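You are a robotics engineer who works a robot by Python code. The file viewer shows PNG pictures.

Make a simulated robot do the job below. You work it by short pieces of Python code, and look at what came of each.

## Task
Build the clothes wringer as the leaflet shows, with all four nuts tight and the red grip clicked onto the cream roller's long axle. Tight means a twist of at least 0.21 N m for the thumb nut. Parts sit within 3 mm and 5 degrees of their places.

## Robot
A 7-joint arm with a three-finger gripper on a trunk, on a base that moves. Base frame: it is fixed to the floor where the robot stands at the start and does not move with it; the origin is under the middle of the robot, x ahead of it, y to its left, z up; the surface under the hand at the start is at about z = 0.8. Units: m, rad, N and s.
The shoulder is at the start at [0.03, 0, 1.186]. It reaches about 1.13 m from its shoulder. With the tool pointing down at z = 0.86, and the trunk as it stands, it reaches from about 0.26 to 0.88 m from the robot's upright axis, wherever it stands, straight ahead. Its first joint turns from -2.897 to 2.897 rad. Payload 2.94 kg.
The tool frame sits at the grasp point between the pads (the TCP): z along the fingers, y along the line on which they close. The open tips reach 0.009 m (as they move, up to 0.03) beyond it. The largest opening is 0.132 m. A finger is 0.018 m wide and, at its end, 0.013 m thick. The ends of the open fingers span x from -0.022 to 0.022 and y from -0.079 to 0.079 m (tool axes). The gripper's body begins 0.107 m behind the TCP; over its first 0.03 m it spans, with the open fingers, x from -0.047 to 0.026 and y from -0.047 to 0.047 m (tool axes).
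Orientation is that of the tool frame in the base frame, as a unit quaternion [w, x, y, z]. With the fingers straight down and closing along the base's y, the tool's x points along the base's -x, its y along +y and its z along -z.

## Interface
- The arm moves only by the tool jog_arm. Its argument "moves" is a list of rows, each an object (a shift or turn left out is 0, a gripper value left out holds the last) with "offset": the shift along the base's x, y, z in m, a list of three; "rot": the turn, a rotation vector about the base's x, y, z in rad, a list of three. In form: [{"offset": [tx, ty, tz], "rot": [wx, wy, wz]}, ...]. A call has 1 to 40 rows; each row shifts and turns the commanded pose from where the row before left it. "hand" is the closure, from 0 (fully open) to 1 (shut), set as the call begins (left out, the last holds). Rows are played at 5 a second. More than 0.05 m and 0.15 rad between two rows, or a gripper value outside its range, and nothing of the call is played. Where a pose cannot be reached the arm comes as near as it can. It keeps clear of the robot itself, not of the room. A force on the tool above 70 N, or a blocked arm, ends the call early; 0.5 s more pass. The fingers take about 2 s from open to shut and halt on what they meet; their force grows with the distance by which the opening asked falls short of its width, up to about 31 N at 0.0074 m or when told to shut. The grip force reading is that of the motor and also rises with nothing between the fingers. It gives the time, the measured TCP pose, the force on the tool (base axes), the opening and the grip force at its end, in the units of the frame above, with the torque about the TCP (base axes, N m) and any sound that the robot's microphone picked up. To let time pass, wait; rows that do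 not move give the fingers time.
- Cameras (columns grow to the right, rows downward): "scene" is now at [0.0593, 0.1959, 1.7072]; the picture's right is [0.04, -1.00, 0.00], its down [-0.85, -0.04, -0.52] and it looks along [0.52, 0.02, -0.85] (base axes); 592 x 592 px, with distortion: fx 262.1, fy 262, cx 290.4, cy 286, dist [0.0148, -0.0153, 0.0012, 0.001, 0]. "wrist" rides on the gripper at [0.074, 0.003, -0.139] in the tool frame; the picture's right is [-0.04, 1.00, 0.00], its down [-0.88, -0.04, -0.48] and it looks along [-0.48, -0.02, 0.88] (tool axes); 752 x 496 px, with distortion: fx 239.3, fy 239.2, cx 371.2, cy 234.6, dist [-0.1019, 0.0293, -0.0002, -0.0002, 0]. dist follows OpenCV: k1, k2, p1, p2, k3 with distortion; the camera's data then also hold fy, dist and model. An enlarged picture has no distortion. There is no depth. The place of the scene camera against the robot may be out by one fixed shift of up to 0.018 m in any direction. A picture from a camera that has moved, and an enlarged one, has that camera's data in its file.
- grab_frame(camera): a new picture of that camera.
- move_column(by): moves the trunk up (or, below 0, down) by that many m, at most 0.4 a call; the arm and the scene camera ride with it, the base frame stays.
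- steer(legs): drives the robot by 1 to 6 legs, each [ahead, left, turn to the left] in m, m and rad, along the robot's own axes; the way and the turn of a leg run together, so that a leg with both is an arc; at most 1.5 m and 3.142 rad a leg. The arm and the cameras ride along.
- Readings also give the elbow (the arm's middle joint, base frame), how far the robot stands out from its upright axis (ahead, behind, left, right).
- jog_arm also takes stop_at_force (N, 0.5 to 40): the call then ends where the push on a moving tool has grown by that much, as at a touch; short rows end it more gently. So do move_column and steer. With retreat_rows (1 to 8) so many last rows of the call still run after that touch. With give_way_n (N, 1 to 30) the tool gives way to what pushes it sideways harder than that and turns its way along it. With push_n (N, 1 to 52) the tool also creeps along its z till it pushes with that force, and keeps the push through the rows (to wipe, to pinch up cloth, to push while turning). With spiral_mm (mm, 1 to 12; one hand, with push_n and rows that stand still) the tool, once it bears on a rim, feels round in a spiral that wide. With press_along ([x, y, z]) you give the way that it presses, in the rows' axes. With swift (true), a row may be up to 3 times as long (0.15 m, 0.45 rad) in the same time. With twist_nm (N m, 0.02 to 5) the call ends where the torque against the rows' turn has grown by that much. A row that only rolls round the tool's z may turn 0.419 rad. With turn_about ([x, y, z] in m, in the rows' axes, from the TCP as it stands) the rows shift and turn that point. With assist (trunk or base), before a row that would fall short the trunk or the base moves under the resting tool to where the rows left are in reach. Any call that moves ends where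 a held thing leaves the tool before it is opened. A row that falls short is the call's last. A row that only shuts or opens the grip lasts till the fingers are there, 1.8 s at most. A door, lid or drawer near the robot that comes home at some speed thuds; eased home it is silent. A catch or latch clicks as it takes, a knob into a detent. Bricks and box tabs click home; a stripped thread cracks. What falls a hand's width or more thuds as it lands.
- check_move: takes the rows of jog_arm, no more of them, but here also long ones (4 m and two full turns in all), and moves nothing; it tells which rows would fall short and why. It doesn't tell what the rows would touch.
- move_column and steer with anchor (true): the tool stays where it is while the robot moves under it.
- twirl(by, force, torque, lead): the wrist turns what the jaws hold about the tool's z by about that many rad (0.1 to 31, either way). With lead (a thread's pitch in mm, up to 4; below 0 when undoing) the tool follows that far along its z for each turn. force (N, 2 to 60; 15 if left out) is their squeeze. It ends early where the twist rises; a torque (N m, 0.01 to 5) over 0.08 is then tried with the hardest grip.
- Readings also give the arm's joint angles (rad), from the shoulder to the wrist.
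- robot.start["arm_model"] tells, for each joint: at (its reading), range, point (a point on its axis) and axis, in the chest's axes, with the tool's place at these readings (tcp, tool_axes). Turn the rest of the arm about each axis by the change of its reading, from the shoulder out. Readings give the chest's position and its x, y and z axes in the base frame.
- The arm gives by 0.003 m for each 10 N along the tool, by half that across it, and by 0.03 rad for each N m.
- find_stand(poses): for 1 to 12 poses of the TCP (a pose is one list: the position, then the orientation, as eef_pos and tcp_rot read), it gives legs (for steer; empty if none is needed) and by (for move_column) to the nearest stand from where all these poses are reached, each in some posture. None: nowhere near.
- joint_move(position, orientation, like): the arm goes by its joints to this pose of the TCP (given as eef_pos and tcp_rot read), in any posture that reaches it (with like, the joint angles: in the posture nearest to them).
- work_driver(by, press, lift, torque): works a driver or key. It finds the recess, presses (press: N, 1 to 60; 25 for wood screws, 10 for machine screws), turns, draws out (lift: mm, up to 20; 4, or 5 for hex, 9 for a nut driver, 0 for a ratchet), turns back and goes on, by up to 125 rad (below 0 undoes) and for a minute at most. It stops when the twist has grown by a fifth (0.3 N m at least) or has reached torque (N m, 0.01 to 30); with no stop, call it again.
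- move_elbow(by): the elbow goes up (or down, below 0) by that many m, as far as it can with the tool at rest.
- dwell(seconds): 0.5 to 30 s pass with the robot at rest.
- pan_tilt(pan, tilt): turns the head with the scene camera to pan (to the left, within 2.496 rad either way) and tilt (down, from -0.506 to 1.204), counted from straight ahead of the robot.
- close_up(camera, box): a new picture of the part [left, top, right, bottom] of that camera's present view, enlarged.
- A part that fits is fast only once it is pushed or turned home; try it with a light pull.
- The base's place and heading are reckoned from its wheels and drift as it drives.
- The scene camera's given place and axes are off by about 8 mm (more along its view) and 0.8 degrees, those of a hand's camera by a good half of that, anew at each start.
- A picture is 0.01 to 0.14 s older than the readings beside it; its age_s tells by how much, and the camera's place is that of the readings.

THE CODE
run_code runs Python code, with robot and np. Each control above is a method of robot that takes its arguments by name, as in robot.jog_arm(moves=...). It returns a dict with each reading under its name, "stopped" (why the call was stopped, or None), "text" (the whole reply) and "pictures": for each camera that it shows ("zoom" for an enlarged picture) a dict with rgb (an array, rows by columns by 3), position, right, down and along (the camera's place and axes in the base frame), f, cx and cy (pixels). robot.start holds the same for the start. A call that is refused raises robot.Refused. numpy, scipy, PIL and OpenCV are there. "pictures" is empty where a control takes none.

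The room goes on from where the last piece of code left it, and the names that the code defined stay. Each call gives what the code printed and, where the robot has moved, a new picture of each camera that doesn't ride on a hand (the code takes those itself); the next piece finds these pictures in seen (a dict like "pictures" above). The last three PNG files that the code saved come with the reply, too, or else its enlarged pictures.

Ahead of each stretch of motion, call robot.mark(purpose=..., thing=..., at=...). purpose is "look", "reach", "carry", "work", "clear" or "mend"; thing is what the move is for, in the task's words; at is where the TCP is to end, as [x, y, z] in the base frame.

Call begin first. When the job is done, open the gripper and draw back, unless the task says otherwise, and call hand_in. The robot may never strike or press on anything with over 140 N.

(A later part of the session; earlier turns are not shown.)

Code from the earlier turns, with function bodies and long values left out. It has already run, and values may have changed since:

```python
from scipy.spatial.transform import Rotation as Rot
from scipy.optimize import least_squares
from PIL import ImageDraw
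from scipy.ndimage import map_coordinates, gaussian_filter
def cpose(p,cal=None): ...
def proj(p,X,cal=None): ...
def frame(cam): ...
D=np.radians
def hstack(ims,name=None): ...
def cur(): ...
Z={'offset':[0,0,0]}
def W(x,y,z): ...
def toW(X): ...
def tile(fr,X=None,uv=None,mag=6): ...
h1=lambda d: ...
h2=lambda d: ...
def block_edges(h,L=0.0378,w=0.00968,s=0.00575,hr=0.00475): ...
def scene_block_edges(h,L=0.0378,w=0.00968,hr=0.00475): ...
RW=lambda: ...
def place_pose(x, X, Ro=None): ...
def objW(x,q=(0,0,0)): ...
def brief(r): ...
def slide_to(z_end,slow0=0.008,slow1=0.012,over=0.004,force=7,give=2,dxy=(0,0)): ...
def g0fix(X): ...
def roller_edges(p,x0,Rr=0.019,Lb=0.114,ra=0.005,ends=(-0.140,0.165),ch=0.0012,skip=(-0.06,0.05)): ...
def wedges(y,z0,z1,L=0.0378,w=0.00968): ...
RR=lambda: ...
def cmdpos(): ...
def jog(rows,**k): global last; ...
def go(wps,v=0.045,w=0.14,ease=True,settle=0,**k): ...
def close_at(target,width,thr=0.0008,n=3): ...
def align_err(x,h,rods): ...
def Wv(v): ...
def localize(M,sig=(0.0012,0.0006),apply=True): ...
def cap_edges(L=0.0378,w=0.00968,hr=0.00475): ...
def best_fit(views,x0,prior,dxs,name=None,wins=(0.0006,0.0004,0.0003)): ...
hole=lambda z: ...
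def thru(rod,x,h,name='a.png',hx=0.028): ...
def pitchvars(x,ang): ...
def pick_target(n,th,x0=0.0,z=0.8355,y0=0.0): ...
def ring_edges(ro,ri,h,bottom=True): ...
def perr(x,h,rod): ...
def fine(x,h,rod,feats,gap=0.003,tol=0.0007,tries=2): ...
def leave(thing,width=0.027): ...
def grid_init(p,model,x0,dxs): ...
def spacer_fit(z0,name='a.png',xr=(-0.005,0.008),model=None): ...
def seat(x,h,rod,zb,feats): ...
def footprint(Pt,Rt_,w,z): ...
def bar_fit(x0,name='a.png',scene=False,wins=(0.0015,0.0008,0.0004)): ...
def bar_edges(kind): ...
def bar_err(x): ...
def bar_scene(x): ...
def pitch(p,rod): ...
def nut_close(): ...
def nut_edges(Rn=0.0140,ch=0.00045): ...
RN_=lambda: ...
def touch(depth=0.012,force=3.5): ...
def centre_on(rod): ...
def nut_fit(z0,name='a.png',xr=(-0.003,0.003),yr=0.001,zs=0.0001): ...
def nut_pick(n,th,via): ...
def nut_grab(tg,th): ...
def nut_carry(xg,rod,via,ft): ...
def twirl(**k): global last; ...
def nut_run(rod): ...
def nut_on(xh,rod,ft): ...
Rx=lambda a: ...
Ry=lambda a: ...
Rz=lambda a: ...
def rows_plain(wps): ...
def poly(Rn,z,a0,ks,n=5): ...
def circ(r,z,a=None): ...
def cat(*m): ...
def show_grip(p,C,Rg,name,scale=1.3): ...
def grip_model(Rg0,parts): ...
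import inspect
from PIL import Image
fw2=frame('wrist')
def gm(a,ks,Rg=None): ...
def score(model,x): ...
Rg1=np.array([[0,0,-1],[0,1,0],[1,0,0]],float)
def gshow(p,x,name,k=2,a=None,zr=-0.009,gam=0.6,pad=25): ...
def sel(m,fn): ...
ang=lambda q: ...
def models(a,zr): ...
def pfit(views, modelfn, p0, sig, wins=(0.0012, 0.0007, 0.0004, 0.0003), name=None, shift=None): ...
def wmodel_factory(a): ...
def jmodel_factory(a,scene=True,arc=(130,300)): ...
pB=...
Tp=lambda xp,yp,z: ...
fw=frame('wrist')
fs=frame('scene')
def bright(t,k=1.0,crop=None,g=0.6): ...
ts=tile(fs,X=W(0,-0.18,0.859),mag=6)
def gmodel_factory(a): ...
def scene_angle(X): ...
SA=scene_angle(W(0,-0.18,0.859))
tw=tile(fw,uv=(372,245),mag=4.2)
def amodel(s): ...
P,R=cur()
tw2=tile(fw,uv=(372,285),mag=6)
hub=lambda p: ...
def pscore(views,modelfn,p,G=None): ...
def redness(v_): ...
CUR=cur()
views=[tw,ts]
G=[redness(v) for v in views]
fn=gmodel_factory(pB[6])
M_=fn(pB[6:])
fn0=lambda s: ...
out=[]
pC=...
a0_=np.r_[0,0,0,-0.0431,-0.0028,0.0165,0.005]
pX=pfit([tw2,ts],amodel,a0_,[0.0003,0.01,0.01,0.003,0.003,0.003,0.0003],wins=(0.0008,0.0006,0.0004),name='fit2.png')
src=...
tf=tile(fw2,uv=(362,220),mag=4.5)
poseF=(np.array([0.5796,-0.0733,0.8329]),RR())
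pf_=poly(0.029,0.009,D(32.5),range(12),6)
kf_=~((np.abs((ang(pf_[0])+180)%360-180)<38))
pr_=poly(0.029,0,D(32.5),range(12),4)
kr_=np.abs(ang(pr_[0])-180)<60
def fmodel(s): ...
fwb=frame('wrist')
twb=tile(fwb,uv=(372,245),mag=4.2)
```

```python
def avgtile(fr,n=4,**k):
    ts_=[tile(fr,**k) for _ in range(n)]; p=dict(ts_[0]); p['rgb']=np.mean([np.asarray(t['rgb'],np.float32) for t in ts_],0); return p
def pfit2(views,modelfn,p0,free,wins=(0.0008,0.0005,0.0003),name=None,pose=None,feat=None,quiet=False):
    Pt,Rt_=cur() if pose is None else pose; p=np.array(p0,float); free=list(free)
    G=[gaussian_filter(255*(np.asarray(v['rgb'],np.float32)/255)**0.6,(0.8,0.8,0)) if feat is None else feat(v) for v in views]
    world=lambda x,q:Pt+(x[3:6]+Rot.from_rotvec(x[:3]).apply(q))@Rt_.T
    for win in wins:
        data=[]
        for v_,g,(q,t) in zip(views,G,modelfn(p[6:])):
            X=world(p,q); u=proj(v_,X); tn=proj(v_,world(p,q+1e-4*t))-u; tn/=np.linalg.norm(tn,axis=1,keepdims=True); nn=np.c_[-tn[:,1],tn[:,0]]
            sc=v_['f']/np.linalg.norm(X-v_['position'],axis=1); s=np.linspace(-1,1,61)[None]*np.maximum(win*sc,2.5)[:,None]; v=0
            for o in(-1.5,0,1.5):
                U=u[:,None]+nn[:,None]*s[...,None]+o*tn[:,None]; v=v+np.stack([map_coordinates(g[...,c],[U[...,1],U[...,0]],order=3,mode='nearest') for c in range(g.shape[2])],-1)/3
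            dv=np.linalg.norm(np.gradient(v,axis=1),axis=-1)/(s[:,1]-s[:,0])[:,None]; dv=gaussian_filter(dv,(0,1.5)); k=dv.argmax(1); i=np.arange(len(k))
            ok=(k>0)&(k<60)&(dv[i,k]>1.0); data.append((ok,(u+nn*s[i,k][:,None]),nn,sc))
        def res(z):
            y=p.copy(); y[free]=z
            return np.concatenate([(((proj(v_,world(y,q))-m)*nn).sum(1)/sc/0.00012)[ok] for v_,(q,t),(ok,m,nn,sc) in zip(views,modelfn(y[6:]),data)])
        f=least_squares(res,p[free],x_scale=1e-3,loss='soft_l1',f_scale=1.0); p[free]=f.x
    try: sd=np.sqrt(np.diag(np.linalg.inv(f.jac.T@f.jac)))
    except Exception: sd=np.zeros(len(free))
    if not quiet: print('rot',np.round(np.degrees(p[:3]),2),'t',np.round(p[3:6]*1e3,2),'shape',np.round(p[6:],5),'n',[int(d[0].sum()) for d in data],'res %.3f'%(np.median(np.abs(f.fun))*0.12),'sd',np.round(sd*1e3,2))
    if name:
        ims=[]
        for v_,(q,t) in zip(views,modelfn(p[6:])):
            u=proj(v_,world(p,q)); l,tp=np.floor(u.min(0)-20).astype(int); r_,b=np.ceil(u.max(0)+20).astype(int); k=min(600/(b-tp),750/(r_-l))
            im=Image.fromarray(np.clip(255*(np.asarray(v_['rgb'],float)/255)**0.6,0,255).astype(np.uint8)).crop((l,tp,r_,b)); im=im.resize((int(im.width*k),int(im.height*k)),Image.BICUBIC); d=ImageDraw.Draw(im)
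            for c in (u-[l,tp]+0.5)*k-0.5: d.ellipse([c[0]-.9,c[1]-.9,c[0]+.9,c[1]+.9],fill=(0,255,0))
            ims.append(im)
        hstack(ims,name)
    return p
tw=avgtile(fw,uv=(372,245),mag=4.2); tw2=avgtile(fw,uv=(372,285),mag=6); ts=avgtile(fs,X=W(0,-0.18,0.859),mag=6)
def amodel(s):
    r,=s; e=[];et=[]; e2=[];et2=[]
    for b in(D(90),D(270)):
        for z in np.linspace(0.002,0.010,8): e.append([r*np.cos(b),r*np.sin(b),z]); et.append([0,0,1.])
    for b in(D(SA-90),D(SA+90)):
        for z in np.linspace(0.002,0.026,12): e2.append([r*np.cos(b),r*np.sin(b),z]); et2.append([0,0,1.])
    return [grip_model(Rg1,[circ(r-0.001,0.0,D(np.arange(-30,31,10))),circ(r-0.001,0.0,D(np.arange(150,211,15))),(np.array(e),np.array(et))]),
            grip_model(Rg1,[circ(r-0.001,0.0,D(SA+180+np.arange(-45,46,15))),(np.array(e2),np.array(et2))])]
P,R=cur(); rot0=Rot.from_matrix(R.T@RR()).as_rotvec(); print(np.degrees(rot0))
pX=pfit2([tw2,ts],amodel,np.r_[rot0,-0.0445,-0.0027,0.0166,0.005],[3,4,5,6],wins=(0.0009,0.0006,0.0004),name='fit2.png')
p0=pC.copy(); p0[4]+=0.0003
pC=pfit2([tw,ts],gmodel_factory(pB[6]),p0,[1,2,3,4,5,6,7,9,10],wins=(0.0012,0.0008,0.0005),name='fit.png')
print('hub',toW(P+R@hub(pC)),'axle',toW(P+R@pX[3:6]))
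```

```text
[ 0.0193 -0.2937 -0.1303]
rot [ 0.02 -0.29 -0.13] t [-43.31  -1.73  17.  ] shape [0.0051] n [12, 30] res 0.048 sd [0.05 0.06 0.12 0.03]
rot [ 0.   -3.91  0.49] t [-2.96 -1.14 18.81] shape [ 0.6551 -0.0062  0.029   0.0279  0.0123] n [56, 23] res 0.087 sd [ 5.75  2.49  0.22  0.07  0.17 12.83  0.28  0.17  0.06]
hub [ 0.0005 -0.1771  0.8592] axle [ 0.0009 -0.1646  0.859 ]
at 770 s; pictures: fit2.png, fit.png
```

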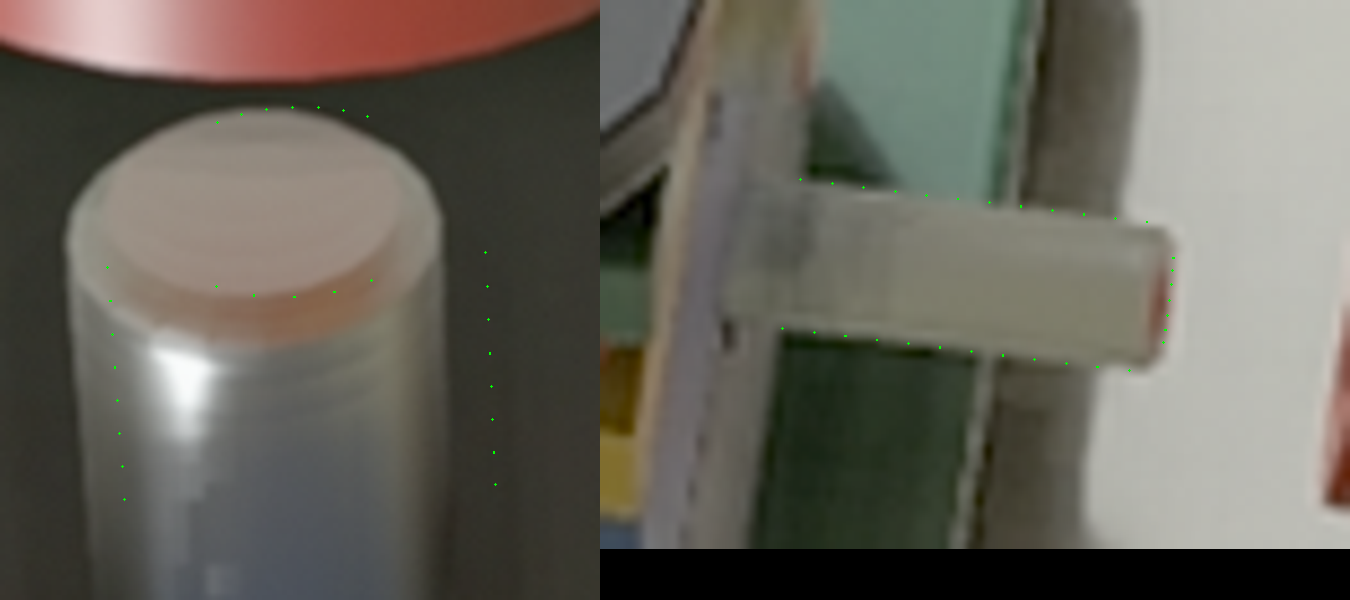

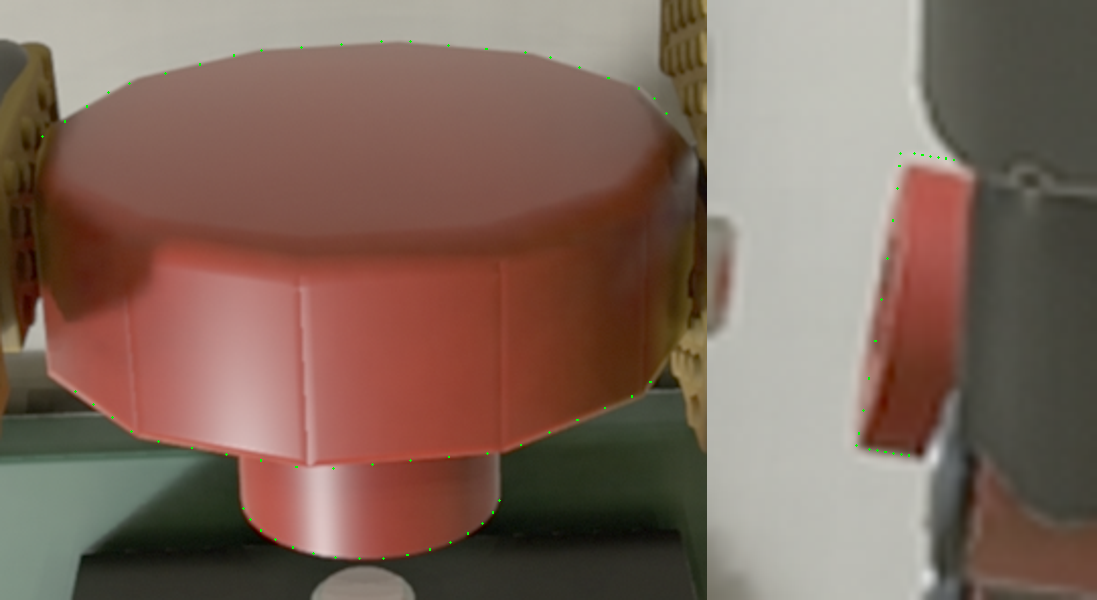

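```python
def relative(pC,pX,tw,tw2,ts,nm=True):
    P,R=cur(); gf=gmodel_factory(pC[6]); o={}
    a=pfit2([tw],lambda s:gf(s)[:1],pC,[1,2,3,4,6],wins=(0.0008,0.0005,0.0003),name='g_w.png' if nm else None)
    b0=a.copy(); b0[4]+=0.0007
    b=pfit2([ts],lambda s:gf(s)[1:],b0,[3,4,10],wins=(0.0012,0.0008,0.0005),name='g_s.png' if nm else None)
    c0=pX.copy(); c0[4]-=0.001
    c=pfit2([tw2],lambda s:amodel(s)[:1],c0,[3,4,6],wins=(0.0006,0.0004,0.0003),name='a_w.png' if nm else None)
    d=pfit2([ts],lambda s:amodel(s)[1:],pX,[3,4,6],wins=(0.0009,0.0006,0.0004),name='a_s.png' if nm else None)
    Hw,Hs,Aw,As=P+R@hub(a),P+R@hub(b),P+R@c[3:6],P+R@d[3:6]
    cw,cs=cpose(tw)[1],cpose(ts)[1]; un=lambda v:v/np.linalg.norm(v)
    # unknown: hub point H on its wrist ray (depth), axle point on its wrist ray (depth), common shift of the scene rays
    def res(z):
        H=Hw+z[0]*un(Hw-cw); A=Aw+z[1]*un(Aw-cw); sh=z[2:5]
        e=lambda X,Y:np.cross(X+sh-Y,un(Y-cs))
        return np.r_[e(H,Hs)/0.00012,e(A,As)/0.00012,sh/0.0007,(toW(A)[2]-0.859)/0.0008,z[0]/0.001]
    f=least_squares(res,np.zeros(5),x_scale=1e-3); H=Hw+f.x[0]*un(Hw-cw); A=Aw+f.x[1]*un(Aw-cw)
    print('z',np.round(f.x*1e3,2),'res',np.round(f.fun,1)); print('hub',toW(H),'axle',toW(A),'hub-axle mm',np.round((toW(H)-toW(A))*1e3,2))
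    print('wrist',np.round((toW(Hw)-toW(Aw))*1e3,2),'scene',np.round((toW(Hs)-toW(As))*1e3,2))
    ax=R@Rot.from_rotvec(a[:3]).apply(Rg1[:,2]); print('hub axis in W',np.round(np.degrees(RW0.T@ax),2))
    if nm: hstack([Image.open(n).resize((int(Image.open(n).width*0.6),int(Image.open(n).height*0.6))) for n in('g_w.png','g_s.png','a_w.png','a_s.png')],'all.png')
    return a,c,H,A
RW0=np.c_[W(1,0,0)-W(0,0,0),W(0,1,0)-W(0,0,0),[0,0,1]]
pC[10]=0.012
pG,pAx,Hh,Aa=relative(pC,pX,tw,tw2,ts)
```

```text
rot [ 0.   -3.89  0.59] t [-3.04 -1.27 18.81] shape [ 0.6325 -0.0062  0.029   0.0279  0.012 ] n [56] res 0.114 sd [ 1.75  2.56  0.03  0.08 12.96]
rot [ 0.   -3.89  0.59] t [-2.85 -0.58 18.81] shape [ 0.6325 -0.0062  0.029   0.0279  0.0118] n [23] res 0.057 sd [0.07 0.05 0.04]
rot [ 0.02 -0.29 -0.13] t [-43.25  -2.89  17.  ] shape [0.005] n [28] res 0.014 sd [0.04 0.03 0.03]
rot [ 0.02 -0.29 -0.13] t [-43.29  -1.72  17.  ] shape [0.0051] n [30] res 0.034 sd [0.05 0.03 0.03]
z [-0.25  0.38 -0.75 -0.03 -0.36] res [ 0.4 -1.   0.2 -0.4  1.2 -0.2 -1.1 -0.  -0.5 -0.4 -0.2]
hub [ 0.0007 -0.1771  0.8594] axle [ 0.0021 -0.1644  0.8587] hub-axle mm [ -1.38 -12.7    0.65]
wrist [ -1.36 -12.32   0.14] scene [ -0.88 -12.55   0.14]
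hub axis in W [ 0.72 57.18  3.59]
at 770 s; pictures: a_w.png, a_s.png, all.png
```

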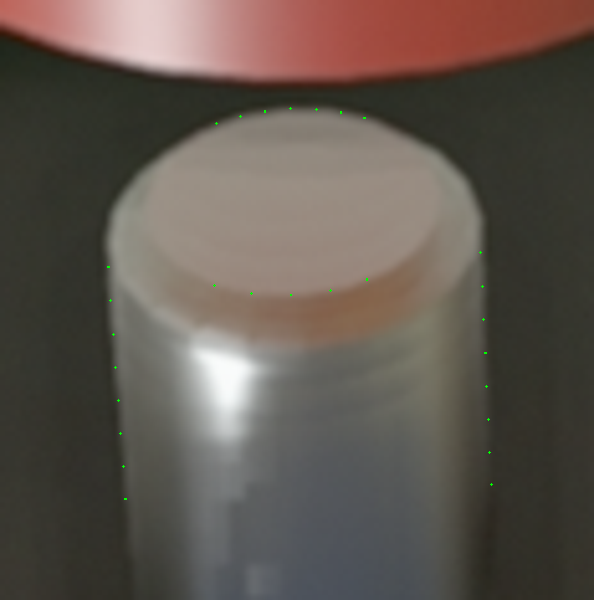

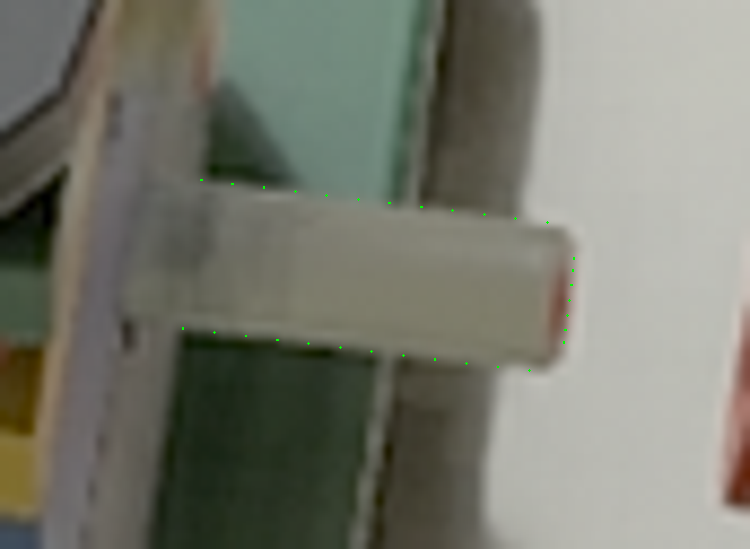

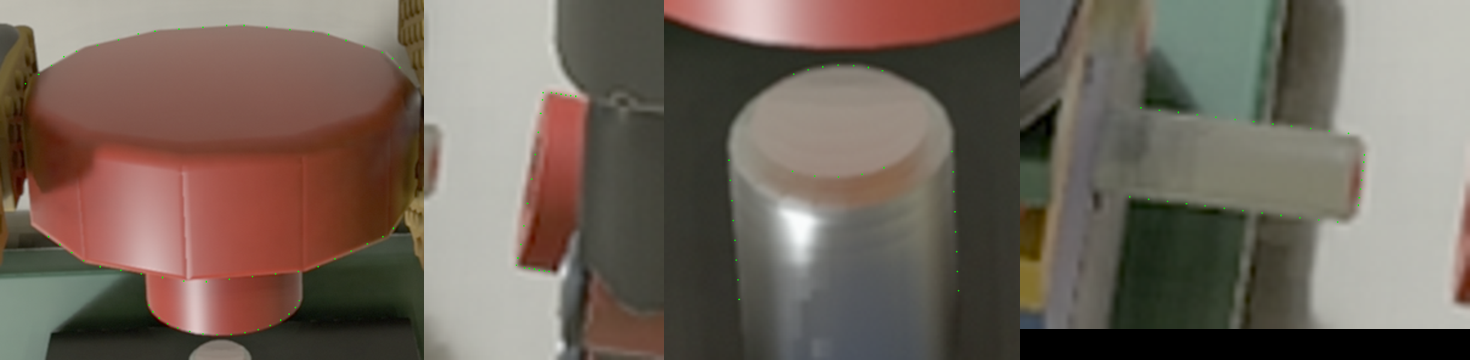

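```python
P,R=cur(); ax=R@Rot.from_rotvec(pG[:3]).apply(Rg1[:,2]); yW=RW0[:,1]
rv=np.cross(ax,yW); print(np.degrees(rv))
Rn_=Rot.from_rotvec(rv).as_matrix()@R
Ht=Aa-0.004*yW; Pn=Ht-Rn_@(R.T@(Hh-P)); d=Pn-P; print(RW0.T@d*1e3)
robot.mark(purpose='carry',thing='red grip',at=[float(v) for v in Pn])
rows=[{'offset':[float(v) for v in d/3],'rot':[float(v) for v in rv/3]}]*3+[Z]
r=jog(rows,stop_at_force=4.0)
def look_ins():
    global fw,fs,tw,tw2,ts
    fw=frame('wrist'); fs=frame('scene')
    tw=avgtile(fw,n=3,uv=(372,245),mag=4.2); tw2=avgtile(fw,n=3,uv=(372,280),mag=6); ts=avgtile(fs,n=3,X=W(0,-0.17,0.859),mag=6)
    bright(tile(fw,uv=(372,265),mag=3.2),1.5).save('a.png'); bright(ts,2.5,(130,150,460,440)).save('b.png')
look_ins()
```

```text
[-3.5761  0.3338  0.7169]
[1.7548 9.7953 1.2435]
t=770.9 P [0.5476 0.3283 0.8791] W [ 0.002  -0.2008] rpy [-0.29  3.97 85.4 ] F [0.3, 0.4, 0.5] M [-0.03, -0.01, -0.05] w 0.0565 g 31.0 stop:  []
   err mm [ 0.4 -1.5  0.9]
at 771 s; pictures: scene, a.png, b.png
```

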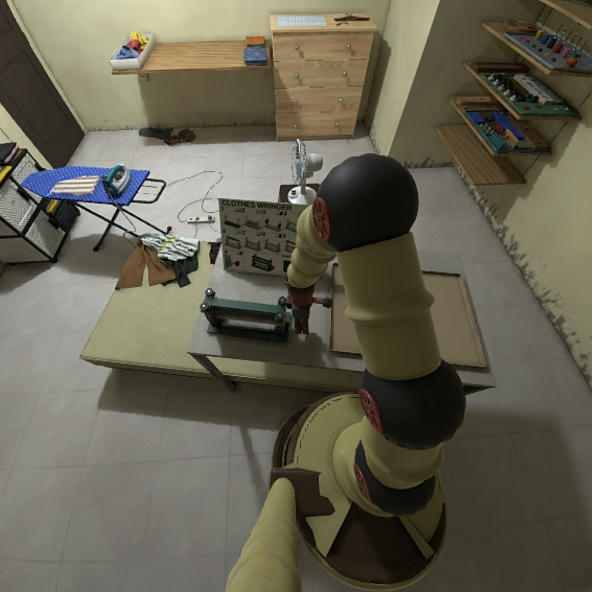

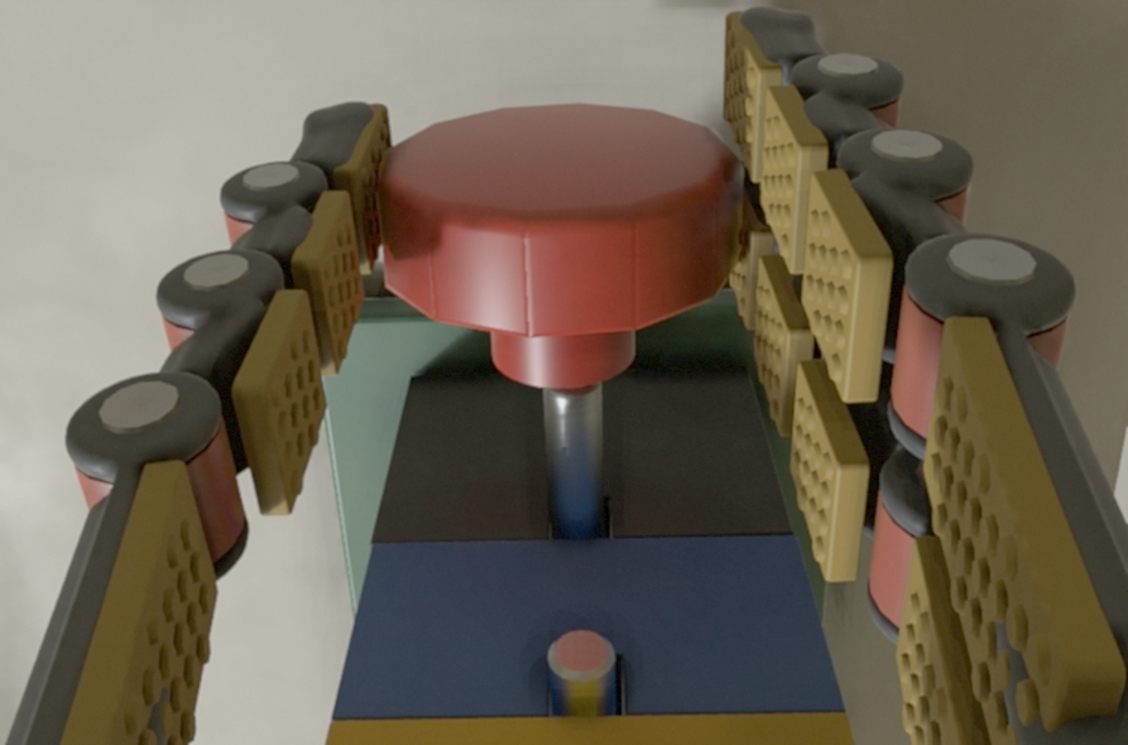

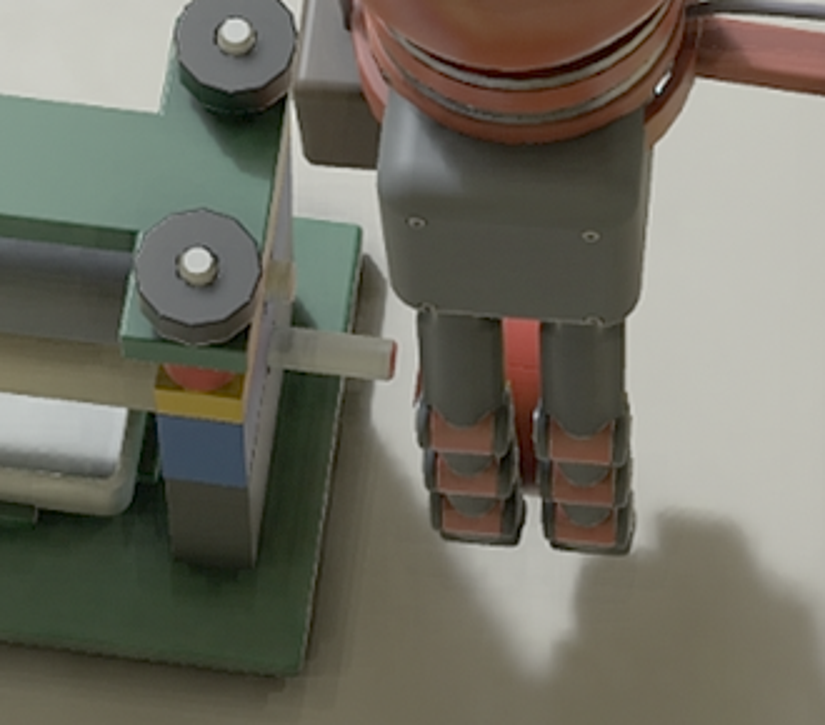

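```python
P,R=cur(); rot0=Rot.from_matrix(R.T@RR()).as_rotvec()
gf=gmodel_factory(pG[6])
pG2=pfit2([tw],lambda s:gf(s)[:1],pG,[1,2,3,4],wins=(0.0006,0.0004,0.0003))
def amodel2(s):
    r,=s; e=[];et=[]
    for b in(D(90),D(270)):
        for z in np.linspace(0.003,0.010,8): e.append([r*np.cos(b),r*np.sin(b),z]); et.append([0,0,1.])
    return [grip_model(Rg1,[circ(r,0.001,D(np.arange(150,211,10))),(np.array(e),np.array(et))])]
c0=np.r_[rot0,R.T@(W(0.0010,-0.1646,0.859)-P),0.005]; print(c0)
c=pfit2([tw2],amodel2,c0,[3,4],wins=(0.001,0.0006,0.0004),name='fit2.png')
Hw=P+R@hub(pG2); Aw=P+R@c[3:6]; print(toW(Hw),toW(Aw),(toW(Hw)-toW(Aw))*1e3)
# scene overlay of the predicted hub
q,_=grip_model(Rg1,[circ(0.012,pG2[9],D(np.arange(0,360,8))),circ(0.0055,pG2[9])])
u=proj(ts,P+(pG2[3:6]+Rot.from_rotvec(pG2[:3]).apply(q))@R.T); q2,_=grip_model(np.eye(3),[circ(0.005,0.001)])
ua=proj(ts,W(0.0009,-0.1646,0.859)+(q2@Rg1.T)@RR().T)
l,tp=255,255; k=9; im=bright(ts,k,(l,tp,l+80,tp+80)); d=ImageDraw.Draw(im)
for cc in (np.r_[u,ua]-[l,tp]+0.5)*k-0.5: d.ellipse([cc[0]-1,cc[1]-1,cc[0]+1,cc[1]+1],fill=(0,255,0))
im.save('b.png')
```

```text
rot [ 0.   -3.93  0.61] t [-2.19 -1.1  18.81] shape [ 0.6325 -0.0062  0.029   0.0279  0.012 ] n [52] res 0.073 sd [1.62 2.29 0.03 0.06]
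[-0.0054 -0.0693  0.0129 -0.0376  0.0006  0.0175  0.005 ]
rot [-0.31 -3.97  0.74] t [-36.74  -0.11  17.54] shape [0.005] n [19] res 0.067 sd [0.09 0.04]
[ 0.0031 -0.172   0.8602] [ 0.0017 -0.1654  0.8591] [ 1.3682 -6.5844  1.1126]
at 771 s; pictures: fit2.png, b.png
```

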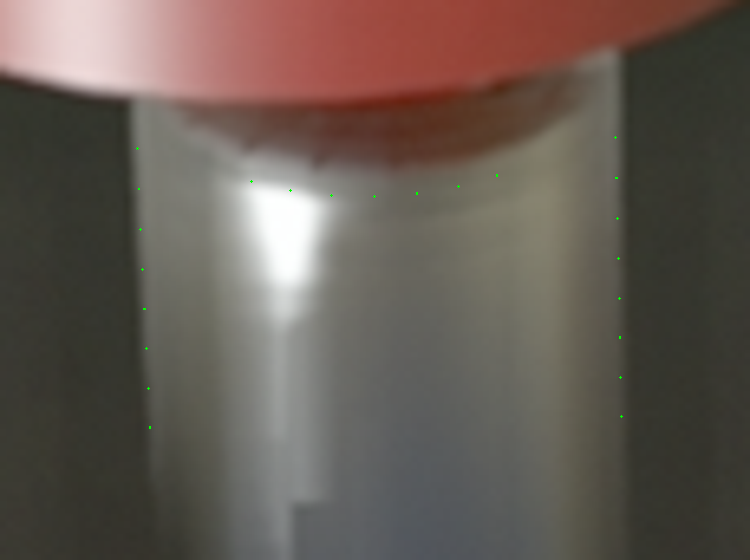

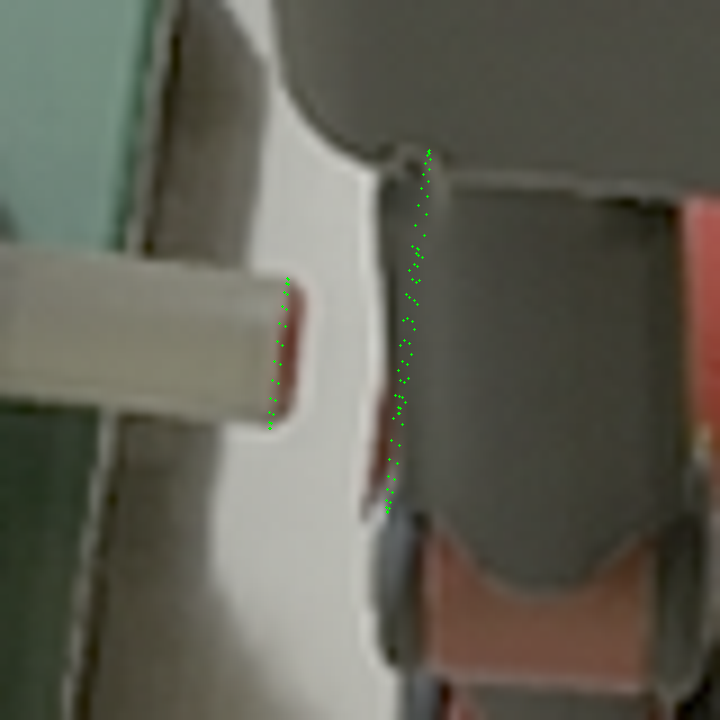

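```python
def stepW(dx,dy,dz,n=2,**k):
    d=RW0@np.array([dx,dy,dz])*1e-3
    return jog([{'offset':[float(v) for v in d/n]}]*n+[Z]*k.pop('settle',1),**k)
def lateral(show=True,z0=0.003):
    global fw,tw,tw2,pG2
    fw=frame('wrist'); P,R=cur(); tw=avgtile(fw,n=2,uv=(372,245),mag=4.2); tw2=avgtile(fw,n=2,uv=(372,280),mag=6)
    rot0=Rot.from_matrix(R.T@RR()).as_rotvec()
    pG2=pfit2([tw],lambda s:gf(s)[:1],pG2,[1,2,3,4],wins=(0.001,0.0005,0.0003),name='fit.png')
    def am(s):
        r,=s; e=[];et=[]
        for b in(D(90),D(270)):
            for z in np.linspace(z0,z0+0.008,9): e.append([r*np.cos(b),r*np.sin(b),z]); et.append([0,0,1.])
        return [grip_model(Rg1,[(np.array(e),np.array(et))])]
    c0=np.r_[rot0,R.T@(W(0.0012,-0.1646,0.859)-P),0.005]
    c=pfit2([tw2],am,c0,[4],wins=(0.0015,0.0008,0.0004),name='fit2.png')
    Hw=P+R@hub(pG2); Aw=P+R@c[3:6]; print('hub',toW(Hw),'axle',toW(Aw),'diff',np.round((toW(Hw)-toW(Aw))*1e3,2))
    return Hw,Aw
robot.mark(purpose='carry',thing='red grip',at=[float(v) for v in P+RW0@np.array([-0.0014,0.004,-0.0003])])
r=stepW(-1.5,3.7,-0.3,stop_at_force=4.0)
lateral(z0=0.005)
```

```text
t=771.7 P [0.5468 0.3329 0.8778] W [ 0.0007 -0.1964] rpy [-0.4   3.96 85.37] F [0.8, 0.8, 0.1] M [0.0, 0.01, -0.01] w 0.0565 g 31.2 stop:  []
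   err mm [ 0.4  0.4 -0.8]
rot [ 0.   -3.47  0.91] t [-3.45 -1.17 18.81] shape [ 0.6325 -0.0062  0.029   0.0279  0.012 ] n [49] res 0.148 sd [1.76 2.9  0.04 0.08]
rot [-0.42 -3.96  0.71] t [-33.    -1.6   16.59] shape [0.005] n [17] res 0.053 sd [0.03]
hub [ 0.0021 -0.1663  0.8586] axle [ 0.0021 -0.1646  0.859 ] diff [ 0.04 -1.68 -0.42]
at 772 s; pictures: scene, fit.png, fit2.png
```

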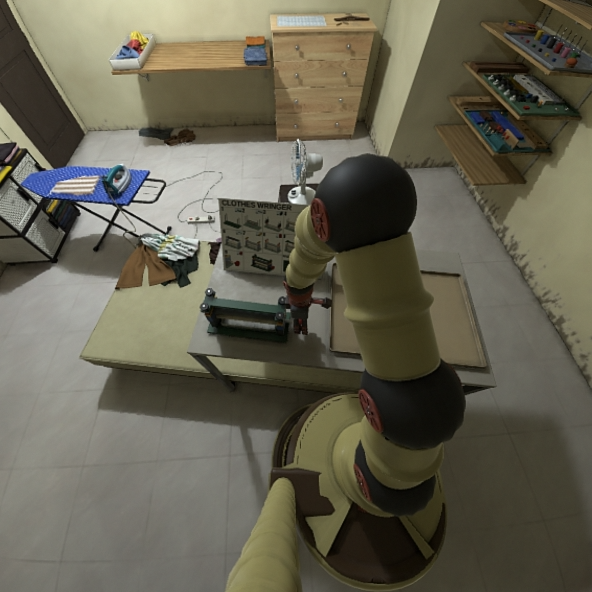

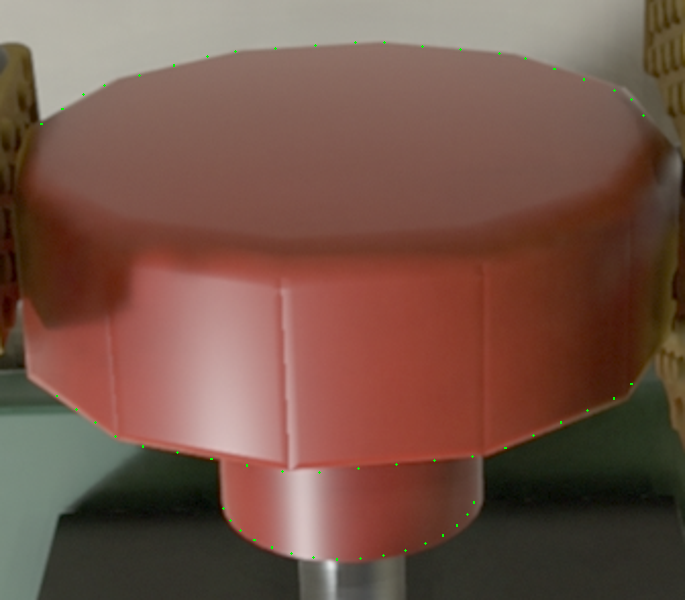

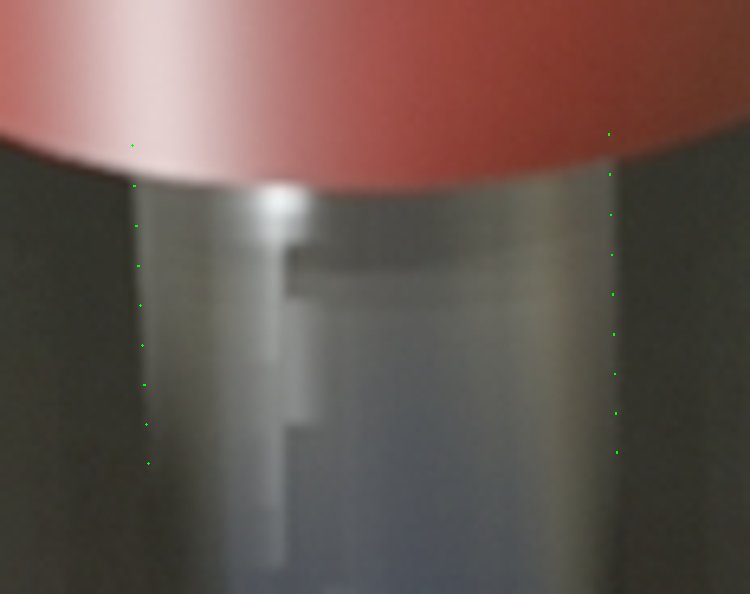

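```python
P,R=cur(); Pstart=P.copy()
robot.mark(purpose='work',thing='red grip',at=[float(v) for v in P+0.022*yW])
r=stepW(0,13,0,n=9,settle=2,stop_at_force=6.0)
print(r['text'])
look_ins()
```

```text
t=773.3 P [0.5463 0.3365 0.8777] W [-0.     -0.1928] rpy [-0.36  3.94 85.34] F [0.3, 0.4, -2.5] M [-0.03, -0.03, 0.01] w 0.0565 g 30.9 stop: stopped in row 5: the force on the tool changed by as much as was asked; the commanded pose now lies on the ro []
clock: 773.3
eef_pos: [0.5463, 0.3362, 0.8782]
tcp_rot: [-0.023, -0.678, 0.735, -0.025]
contact_force: [0.3, 0.4, -2.5]
moment: [-0.03, -0.03, 0.01]
grip_width: 0.0565
grasp_force: 30.9
joint angles: [-0.403, 0.417, 0.332, 2.093, -0.199, 0.328, -0.897]
elbow: [0.3914, 0.2909, 1.5292]
joints allow a turn about the tool's z of: [3.84, -2.094]
trunk travel left (down, up): [-0.254, 0.286]
robot x, y, heading: [0.1126, 0.1786, 0.0]
stands out: [0.499, 0.301, 0.278, 0.27]
chest position: [0.1149, 0.1844, 1.1892]
chest axes: [[1.0, 0.0003, -0.0042], [-0.0003, 1.0, -0.0025], [0.0042, 0.0025, 1.0]]
head pan, tilt: [0.042, 1.018]
stopped in row 5: the force on the tool changed by as much as was asked; the commanded pose now lies on the row's line, as far along as the tool got
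at 773 s; pictures: scene, a.png, b.png
```

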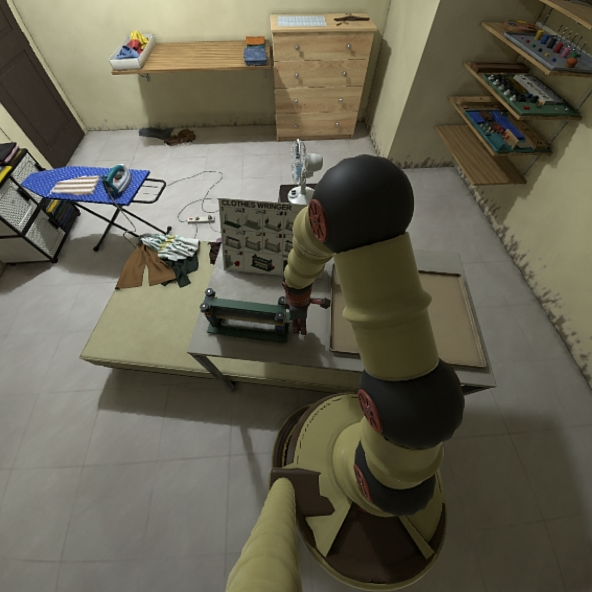

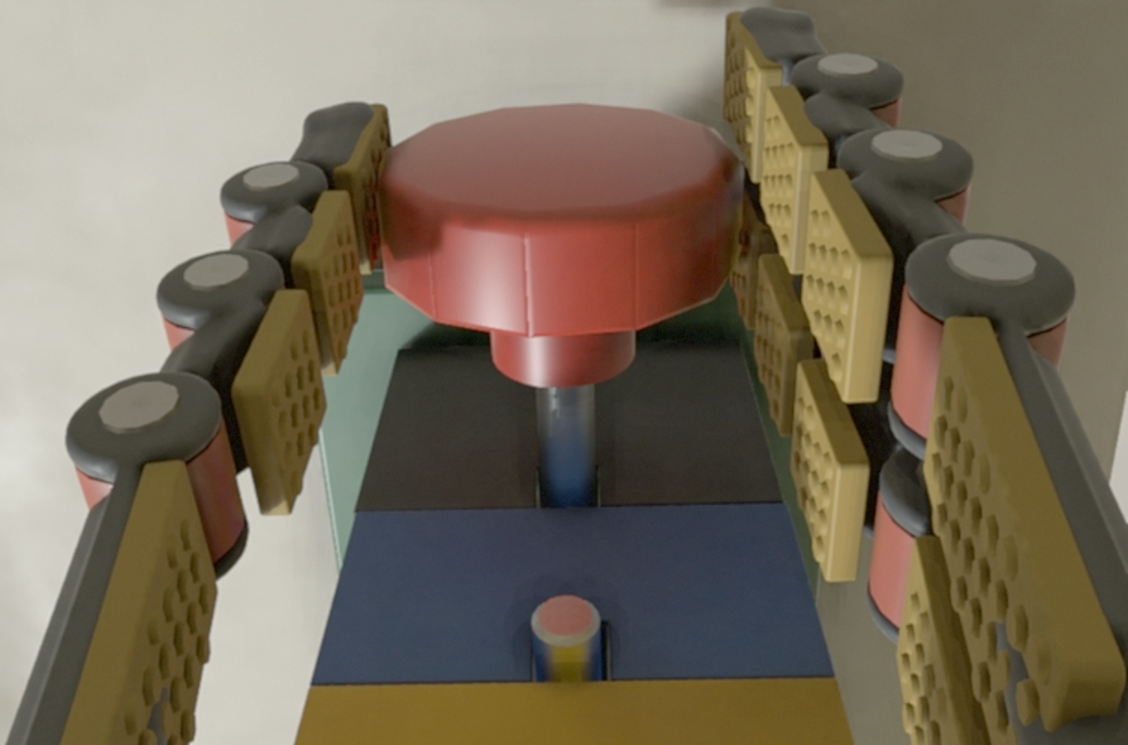

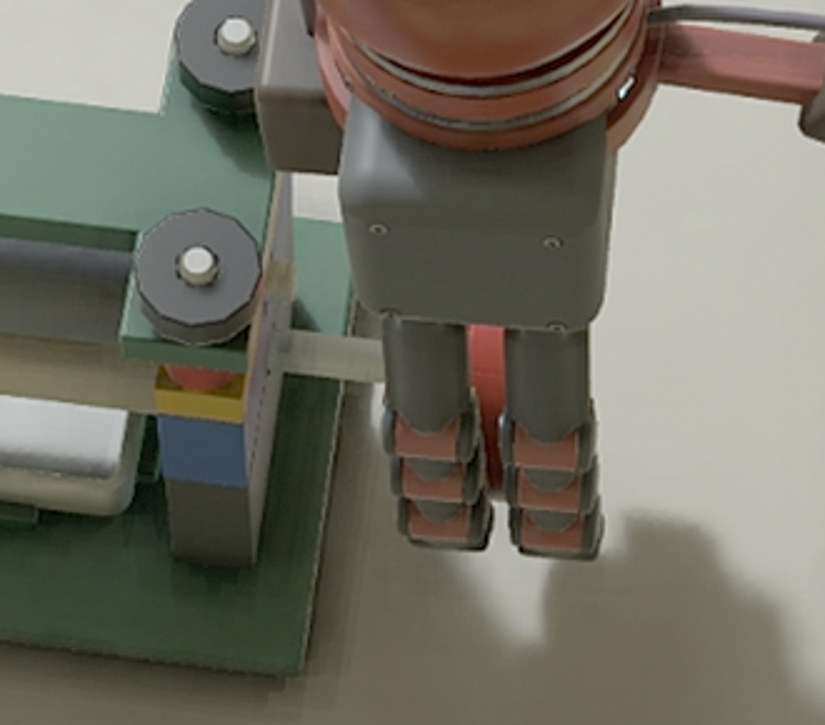

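```python
r=robot.dwell(seconds=1.0); print(r['contact_force'],r['moment'],r['eef_pos'], RW0.T@np.array(r['contact_force']))
Hw,Aw=lateral(z0=0.011)
```

```text
[0.2, 0.8, -2.7] [-0.01, -0.02, 0.02] [0.5464, 0.3361, 0.8782] [ 0.1248  0.8151 -2.7   ]
rot [ 0.   -3.84  0.84] t [-2.86 -0.39 18.81] shape [ 0.6325 -0.0062  0.029   0.0279  0.012 ] n [54] res 0.099 sd [1.53 2.62 0.03 0.08]
rot [-0.38 -3.93  0.69] t [-29.42  -1.33  16.68] shape [0.005] n [10] res 0.075 sd [0.05]
hub [ 0.0005 -0.1633  0.8586] axle [ 0.0011 -0.1646  0.859 ] diff [-0.54  1.3  -0.35]
at 774 s; pictures: scene, fit.png, fit2.png
```

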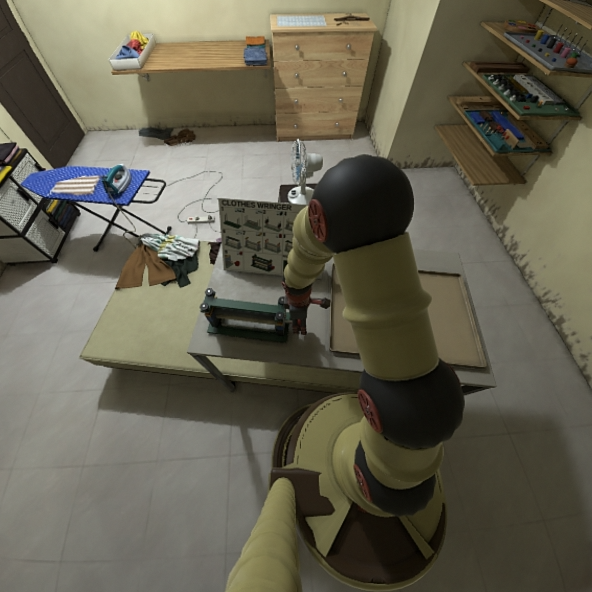

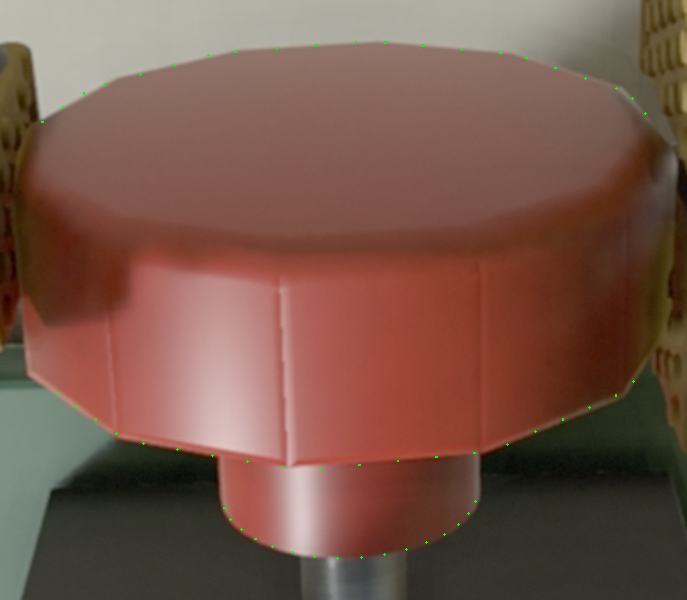

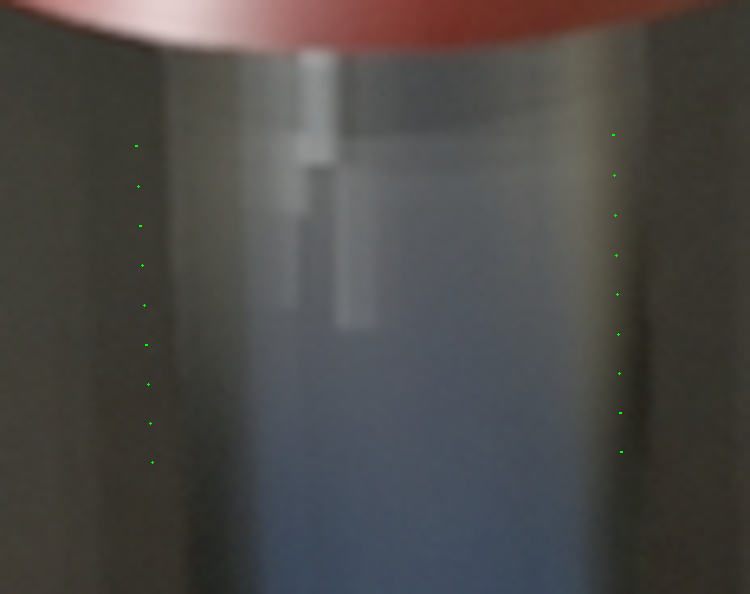

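```python
d1=RW0@np.array([0.0002,0.001,-0.0008]); d2=RW0@np.array([0,0.0015,0])
r=jog([{'offset':[float(v) for v in d1]}]+[{'offset':[float(v) for v in d2]}]*8+[Z,Z],stop_at_force=9.0)
print(RW0.T@(cur()[0]-Pstart)*1e3)
look_ins()
```

```text
t=776.7 P [0.548  0.3492 0.8765] W [ 0.0005 -0.18  ] rpy [-0.37  3.9  85.39] F [-0.1, -0.7, 0.0] M [0.01, 0.04, -0.03] w 0.0565 g 31.1 stop:  ['mean force: [0.13, 0.0, -0.28]']
   err mm [ 0.3 -0.2 -0.3]
[-0.2613 16.3929 -1.2818]
at 777 s; pictures: scene, a.png, b.png
```

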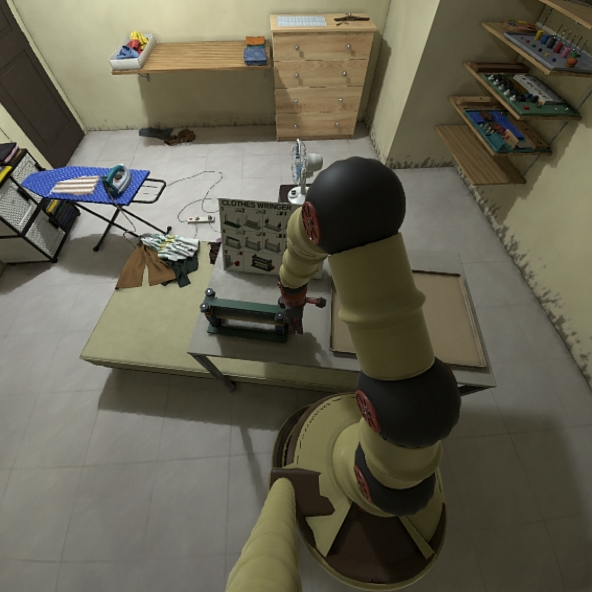

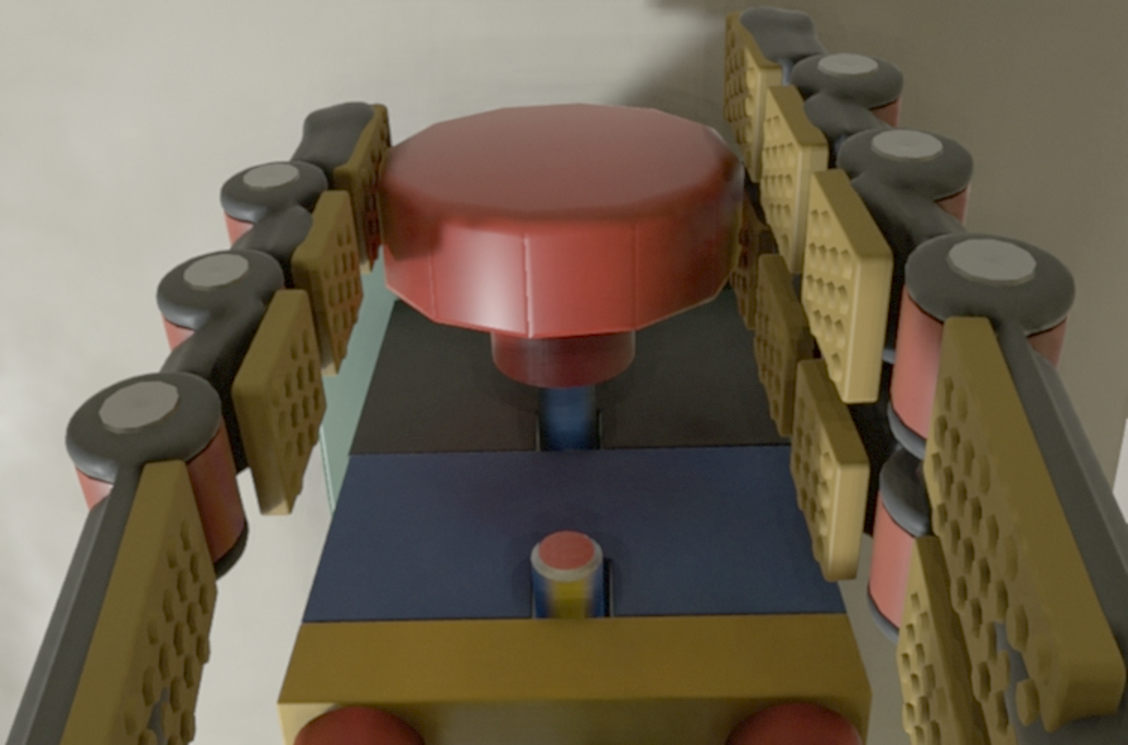

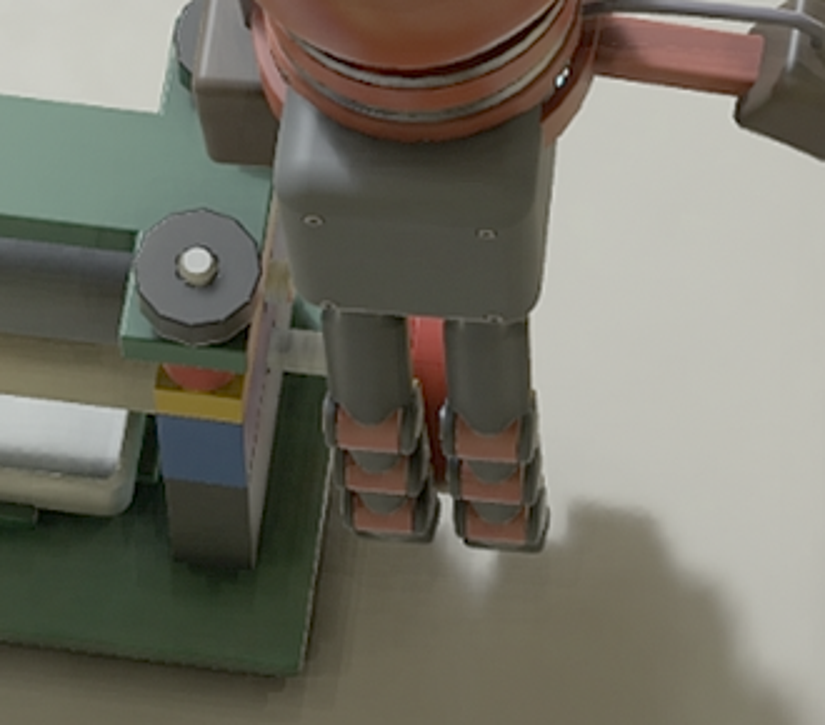

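```python
d2=RW0@np.array([0,0.001,0])
r=jog([{'offset':[float(v) for v in d2]}]*11+[Z,Z],stop_at_force=14.0)
print(r['text'])
print(RW0.T@(cur()[0]-Pstart)*1e3)
look_ins()
```

```text
t=778.9 P [0.5476 0.3507 0.8773] W [-0.0001 -0.1786] rpy [-0.18  4.75 85.42] F [2.3, -5.4, 1.3] M [-0.22, -0.04, -0.03] w 0.0565 g 31.2 stop: stopped in row 8: the force on the tool changed by as much as was asked; the commanded pose now lies on the ro ['heard: snap']
clock: 778.9
eef_pos: [0.5475, 0.3509, 0.8775]
tcp_rot: [-0.029, -0.678, 0.734, -0.029]
contact_force: [2.3, -5.4, 1.3]
moment: [-0.22, -0.04, -0.03]
grip_width: 0.0565
grasp_force: 31.2
joint angles: [-0.442, 0.431, 0.328, 2.066, -0.213, 0.36, -0.845]
elbow: [0.3912, 0.3008, 1.5259]
joints allow a turn about the tool's z of: [3.84, -2.094]
trunk travel left (down, up): [-0.254, 0.286]
robot x, y, heading: [0.1126, 0.1786, 0.0]
stands out: [0.502, 0.301, 0.277, 0.27]
chest position: [0.1149, 0.1835, 1.1892]
chest axes: [[1.0, 0.0004, -0.0041], [-0.0004, 1.0, -0.0017], [0.0041, 0.0017, 1.0]]
head pan, tilt: [0.042, 1.018]
heard: snap
stopped in row 8: the force on the tool changed by as much as was asked; the commanded pose now lies on the row's line, as far along as the tool got
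[-0.8084 17.7859 -0.52  ]
at 779 s; pictures: scene, a.png, b.png
```

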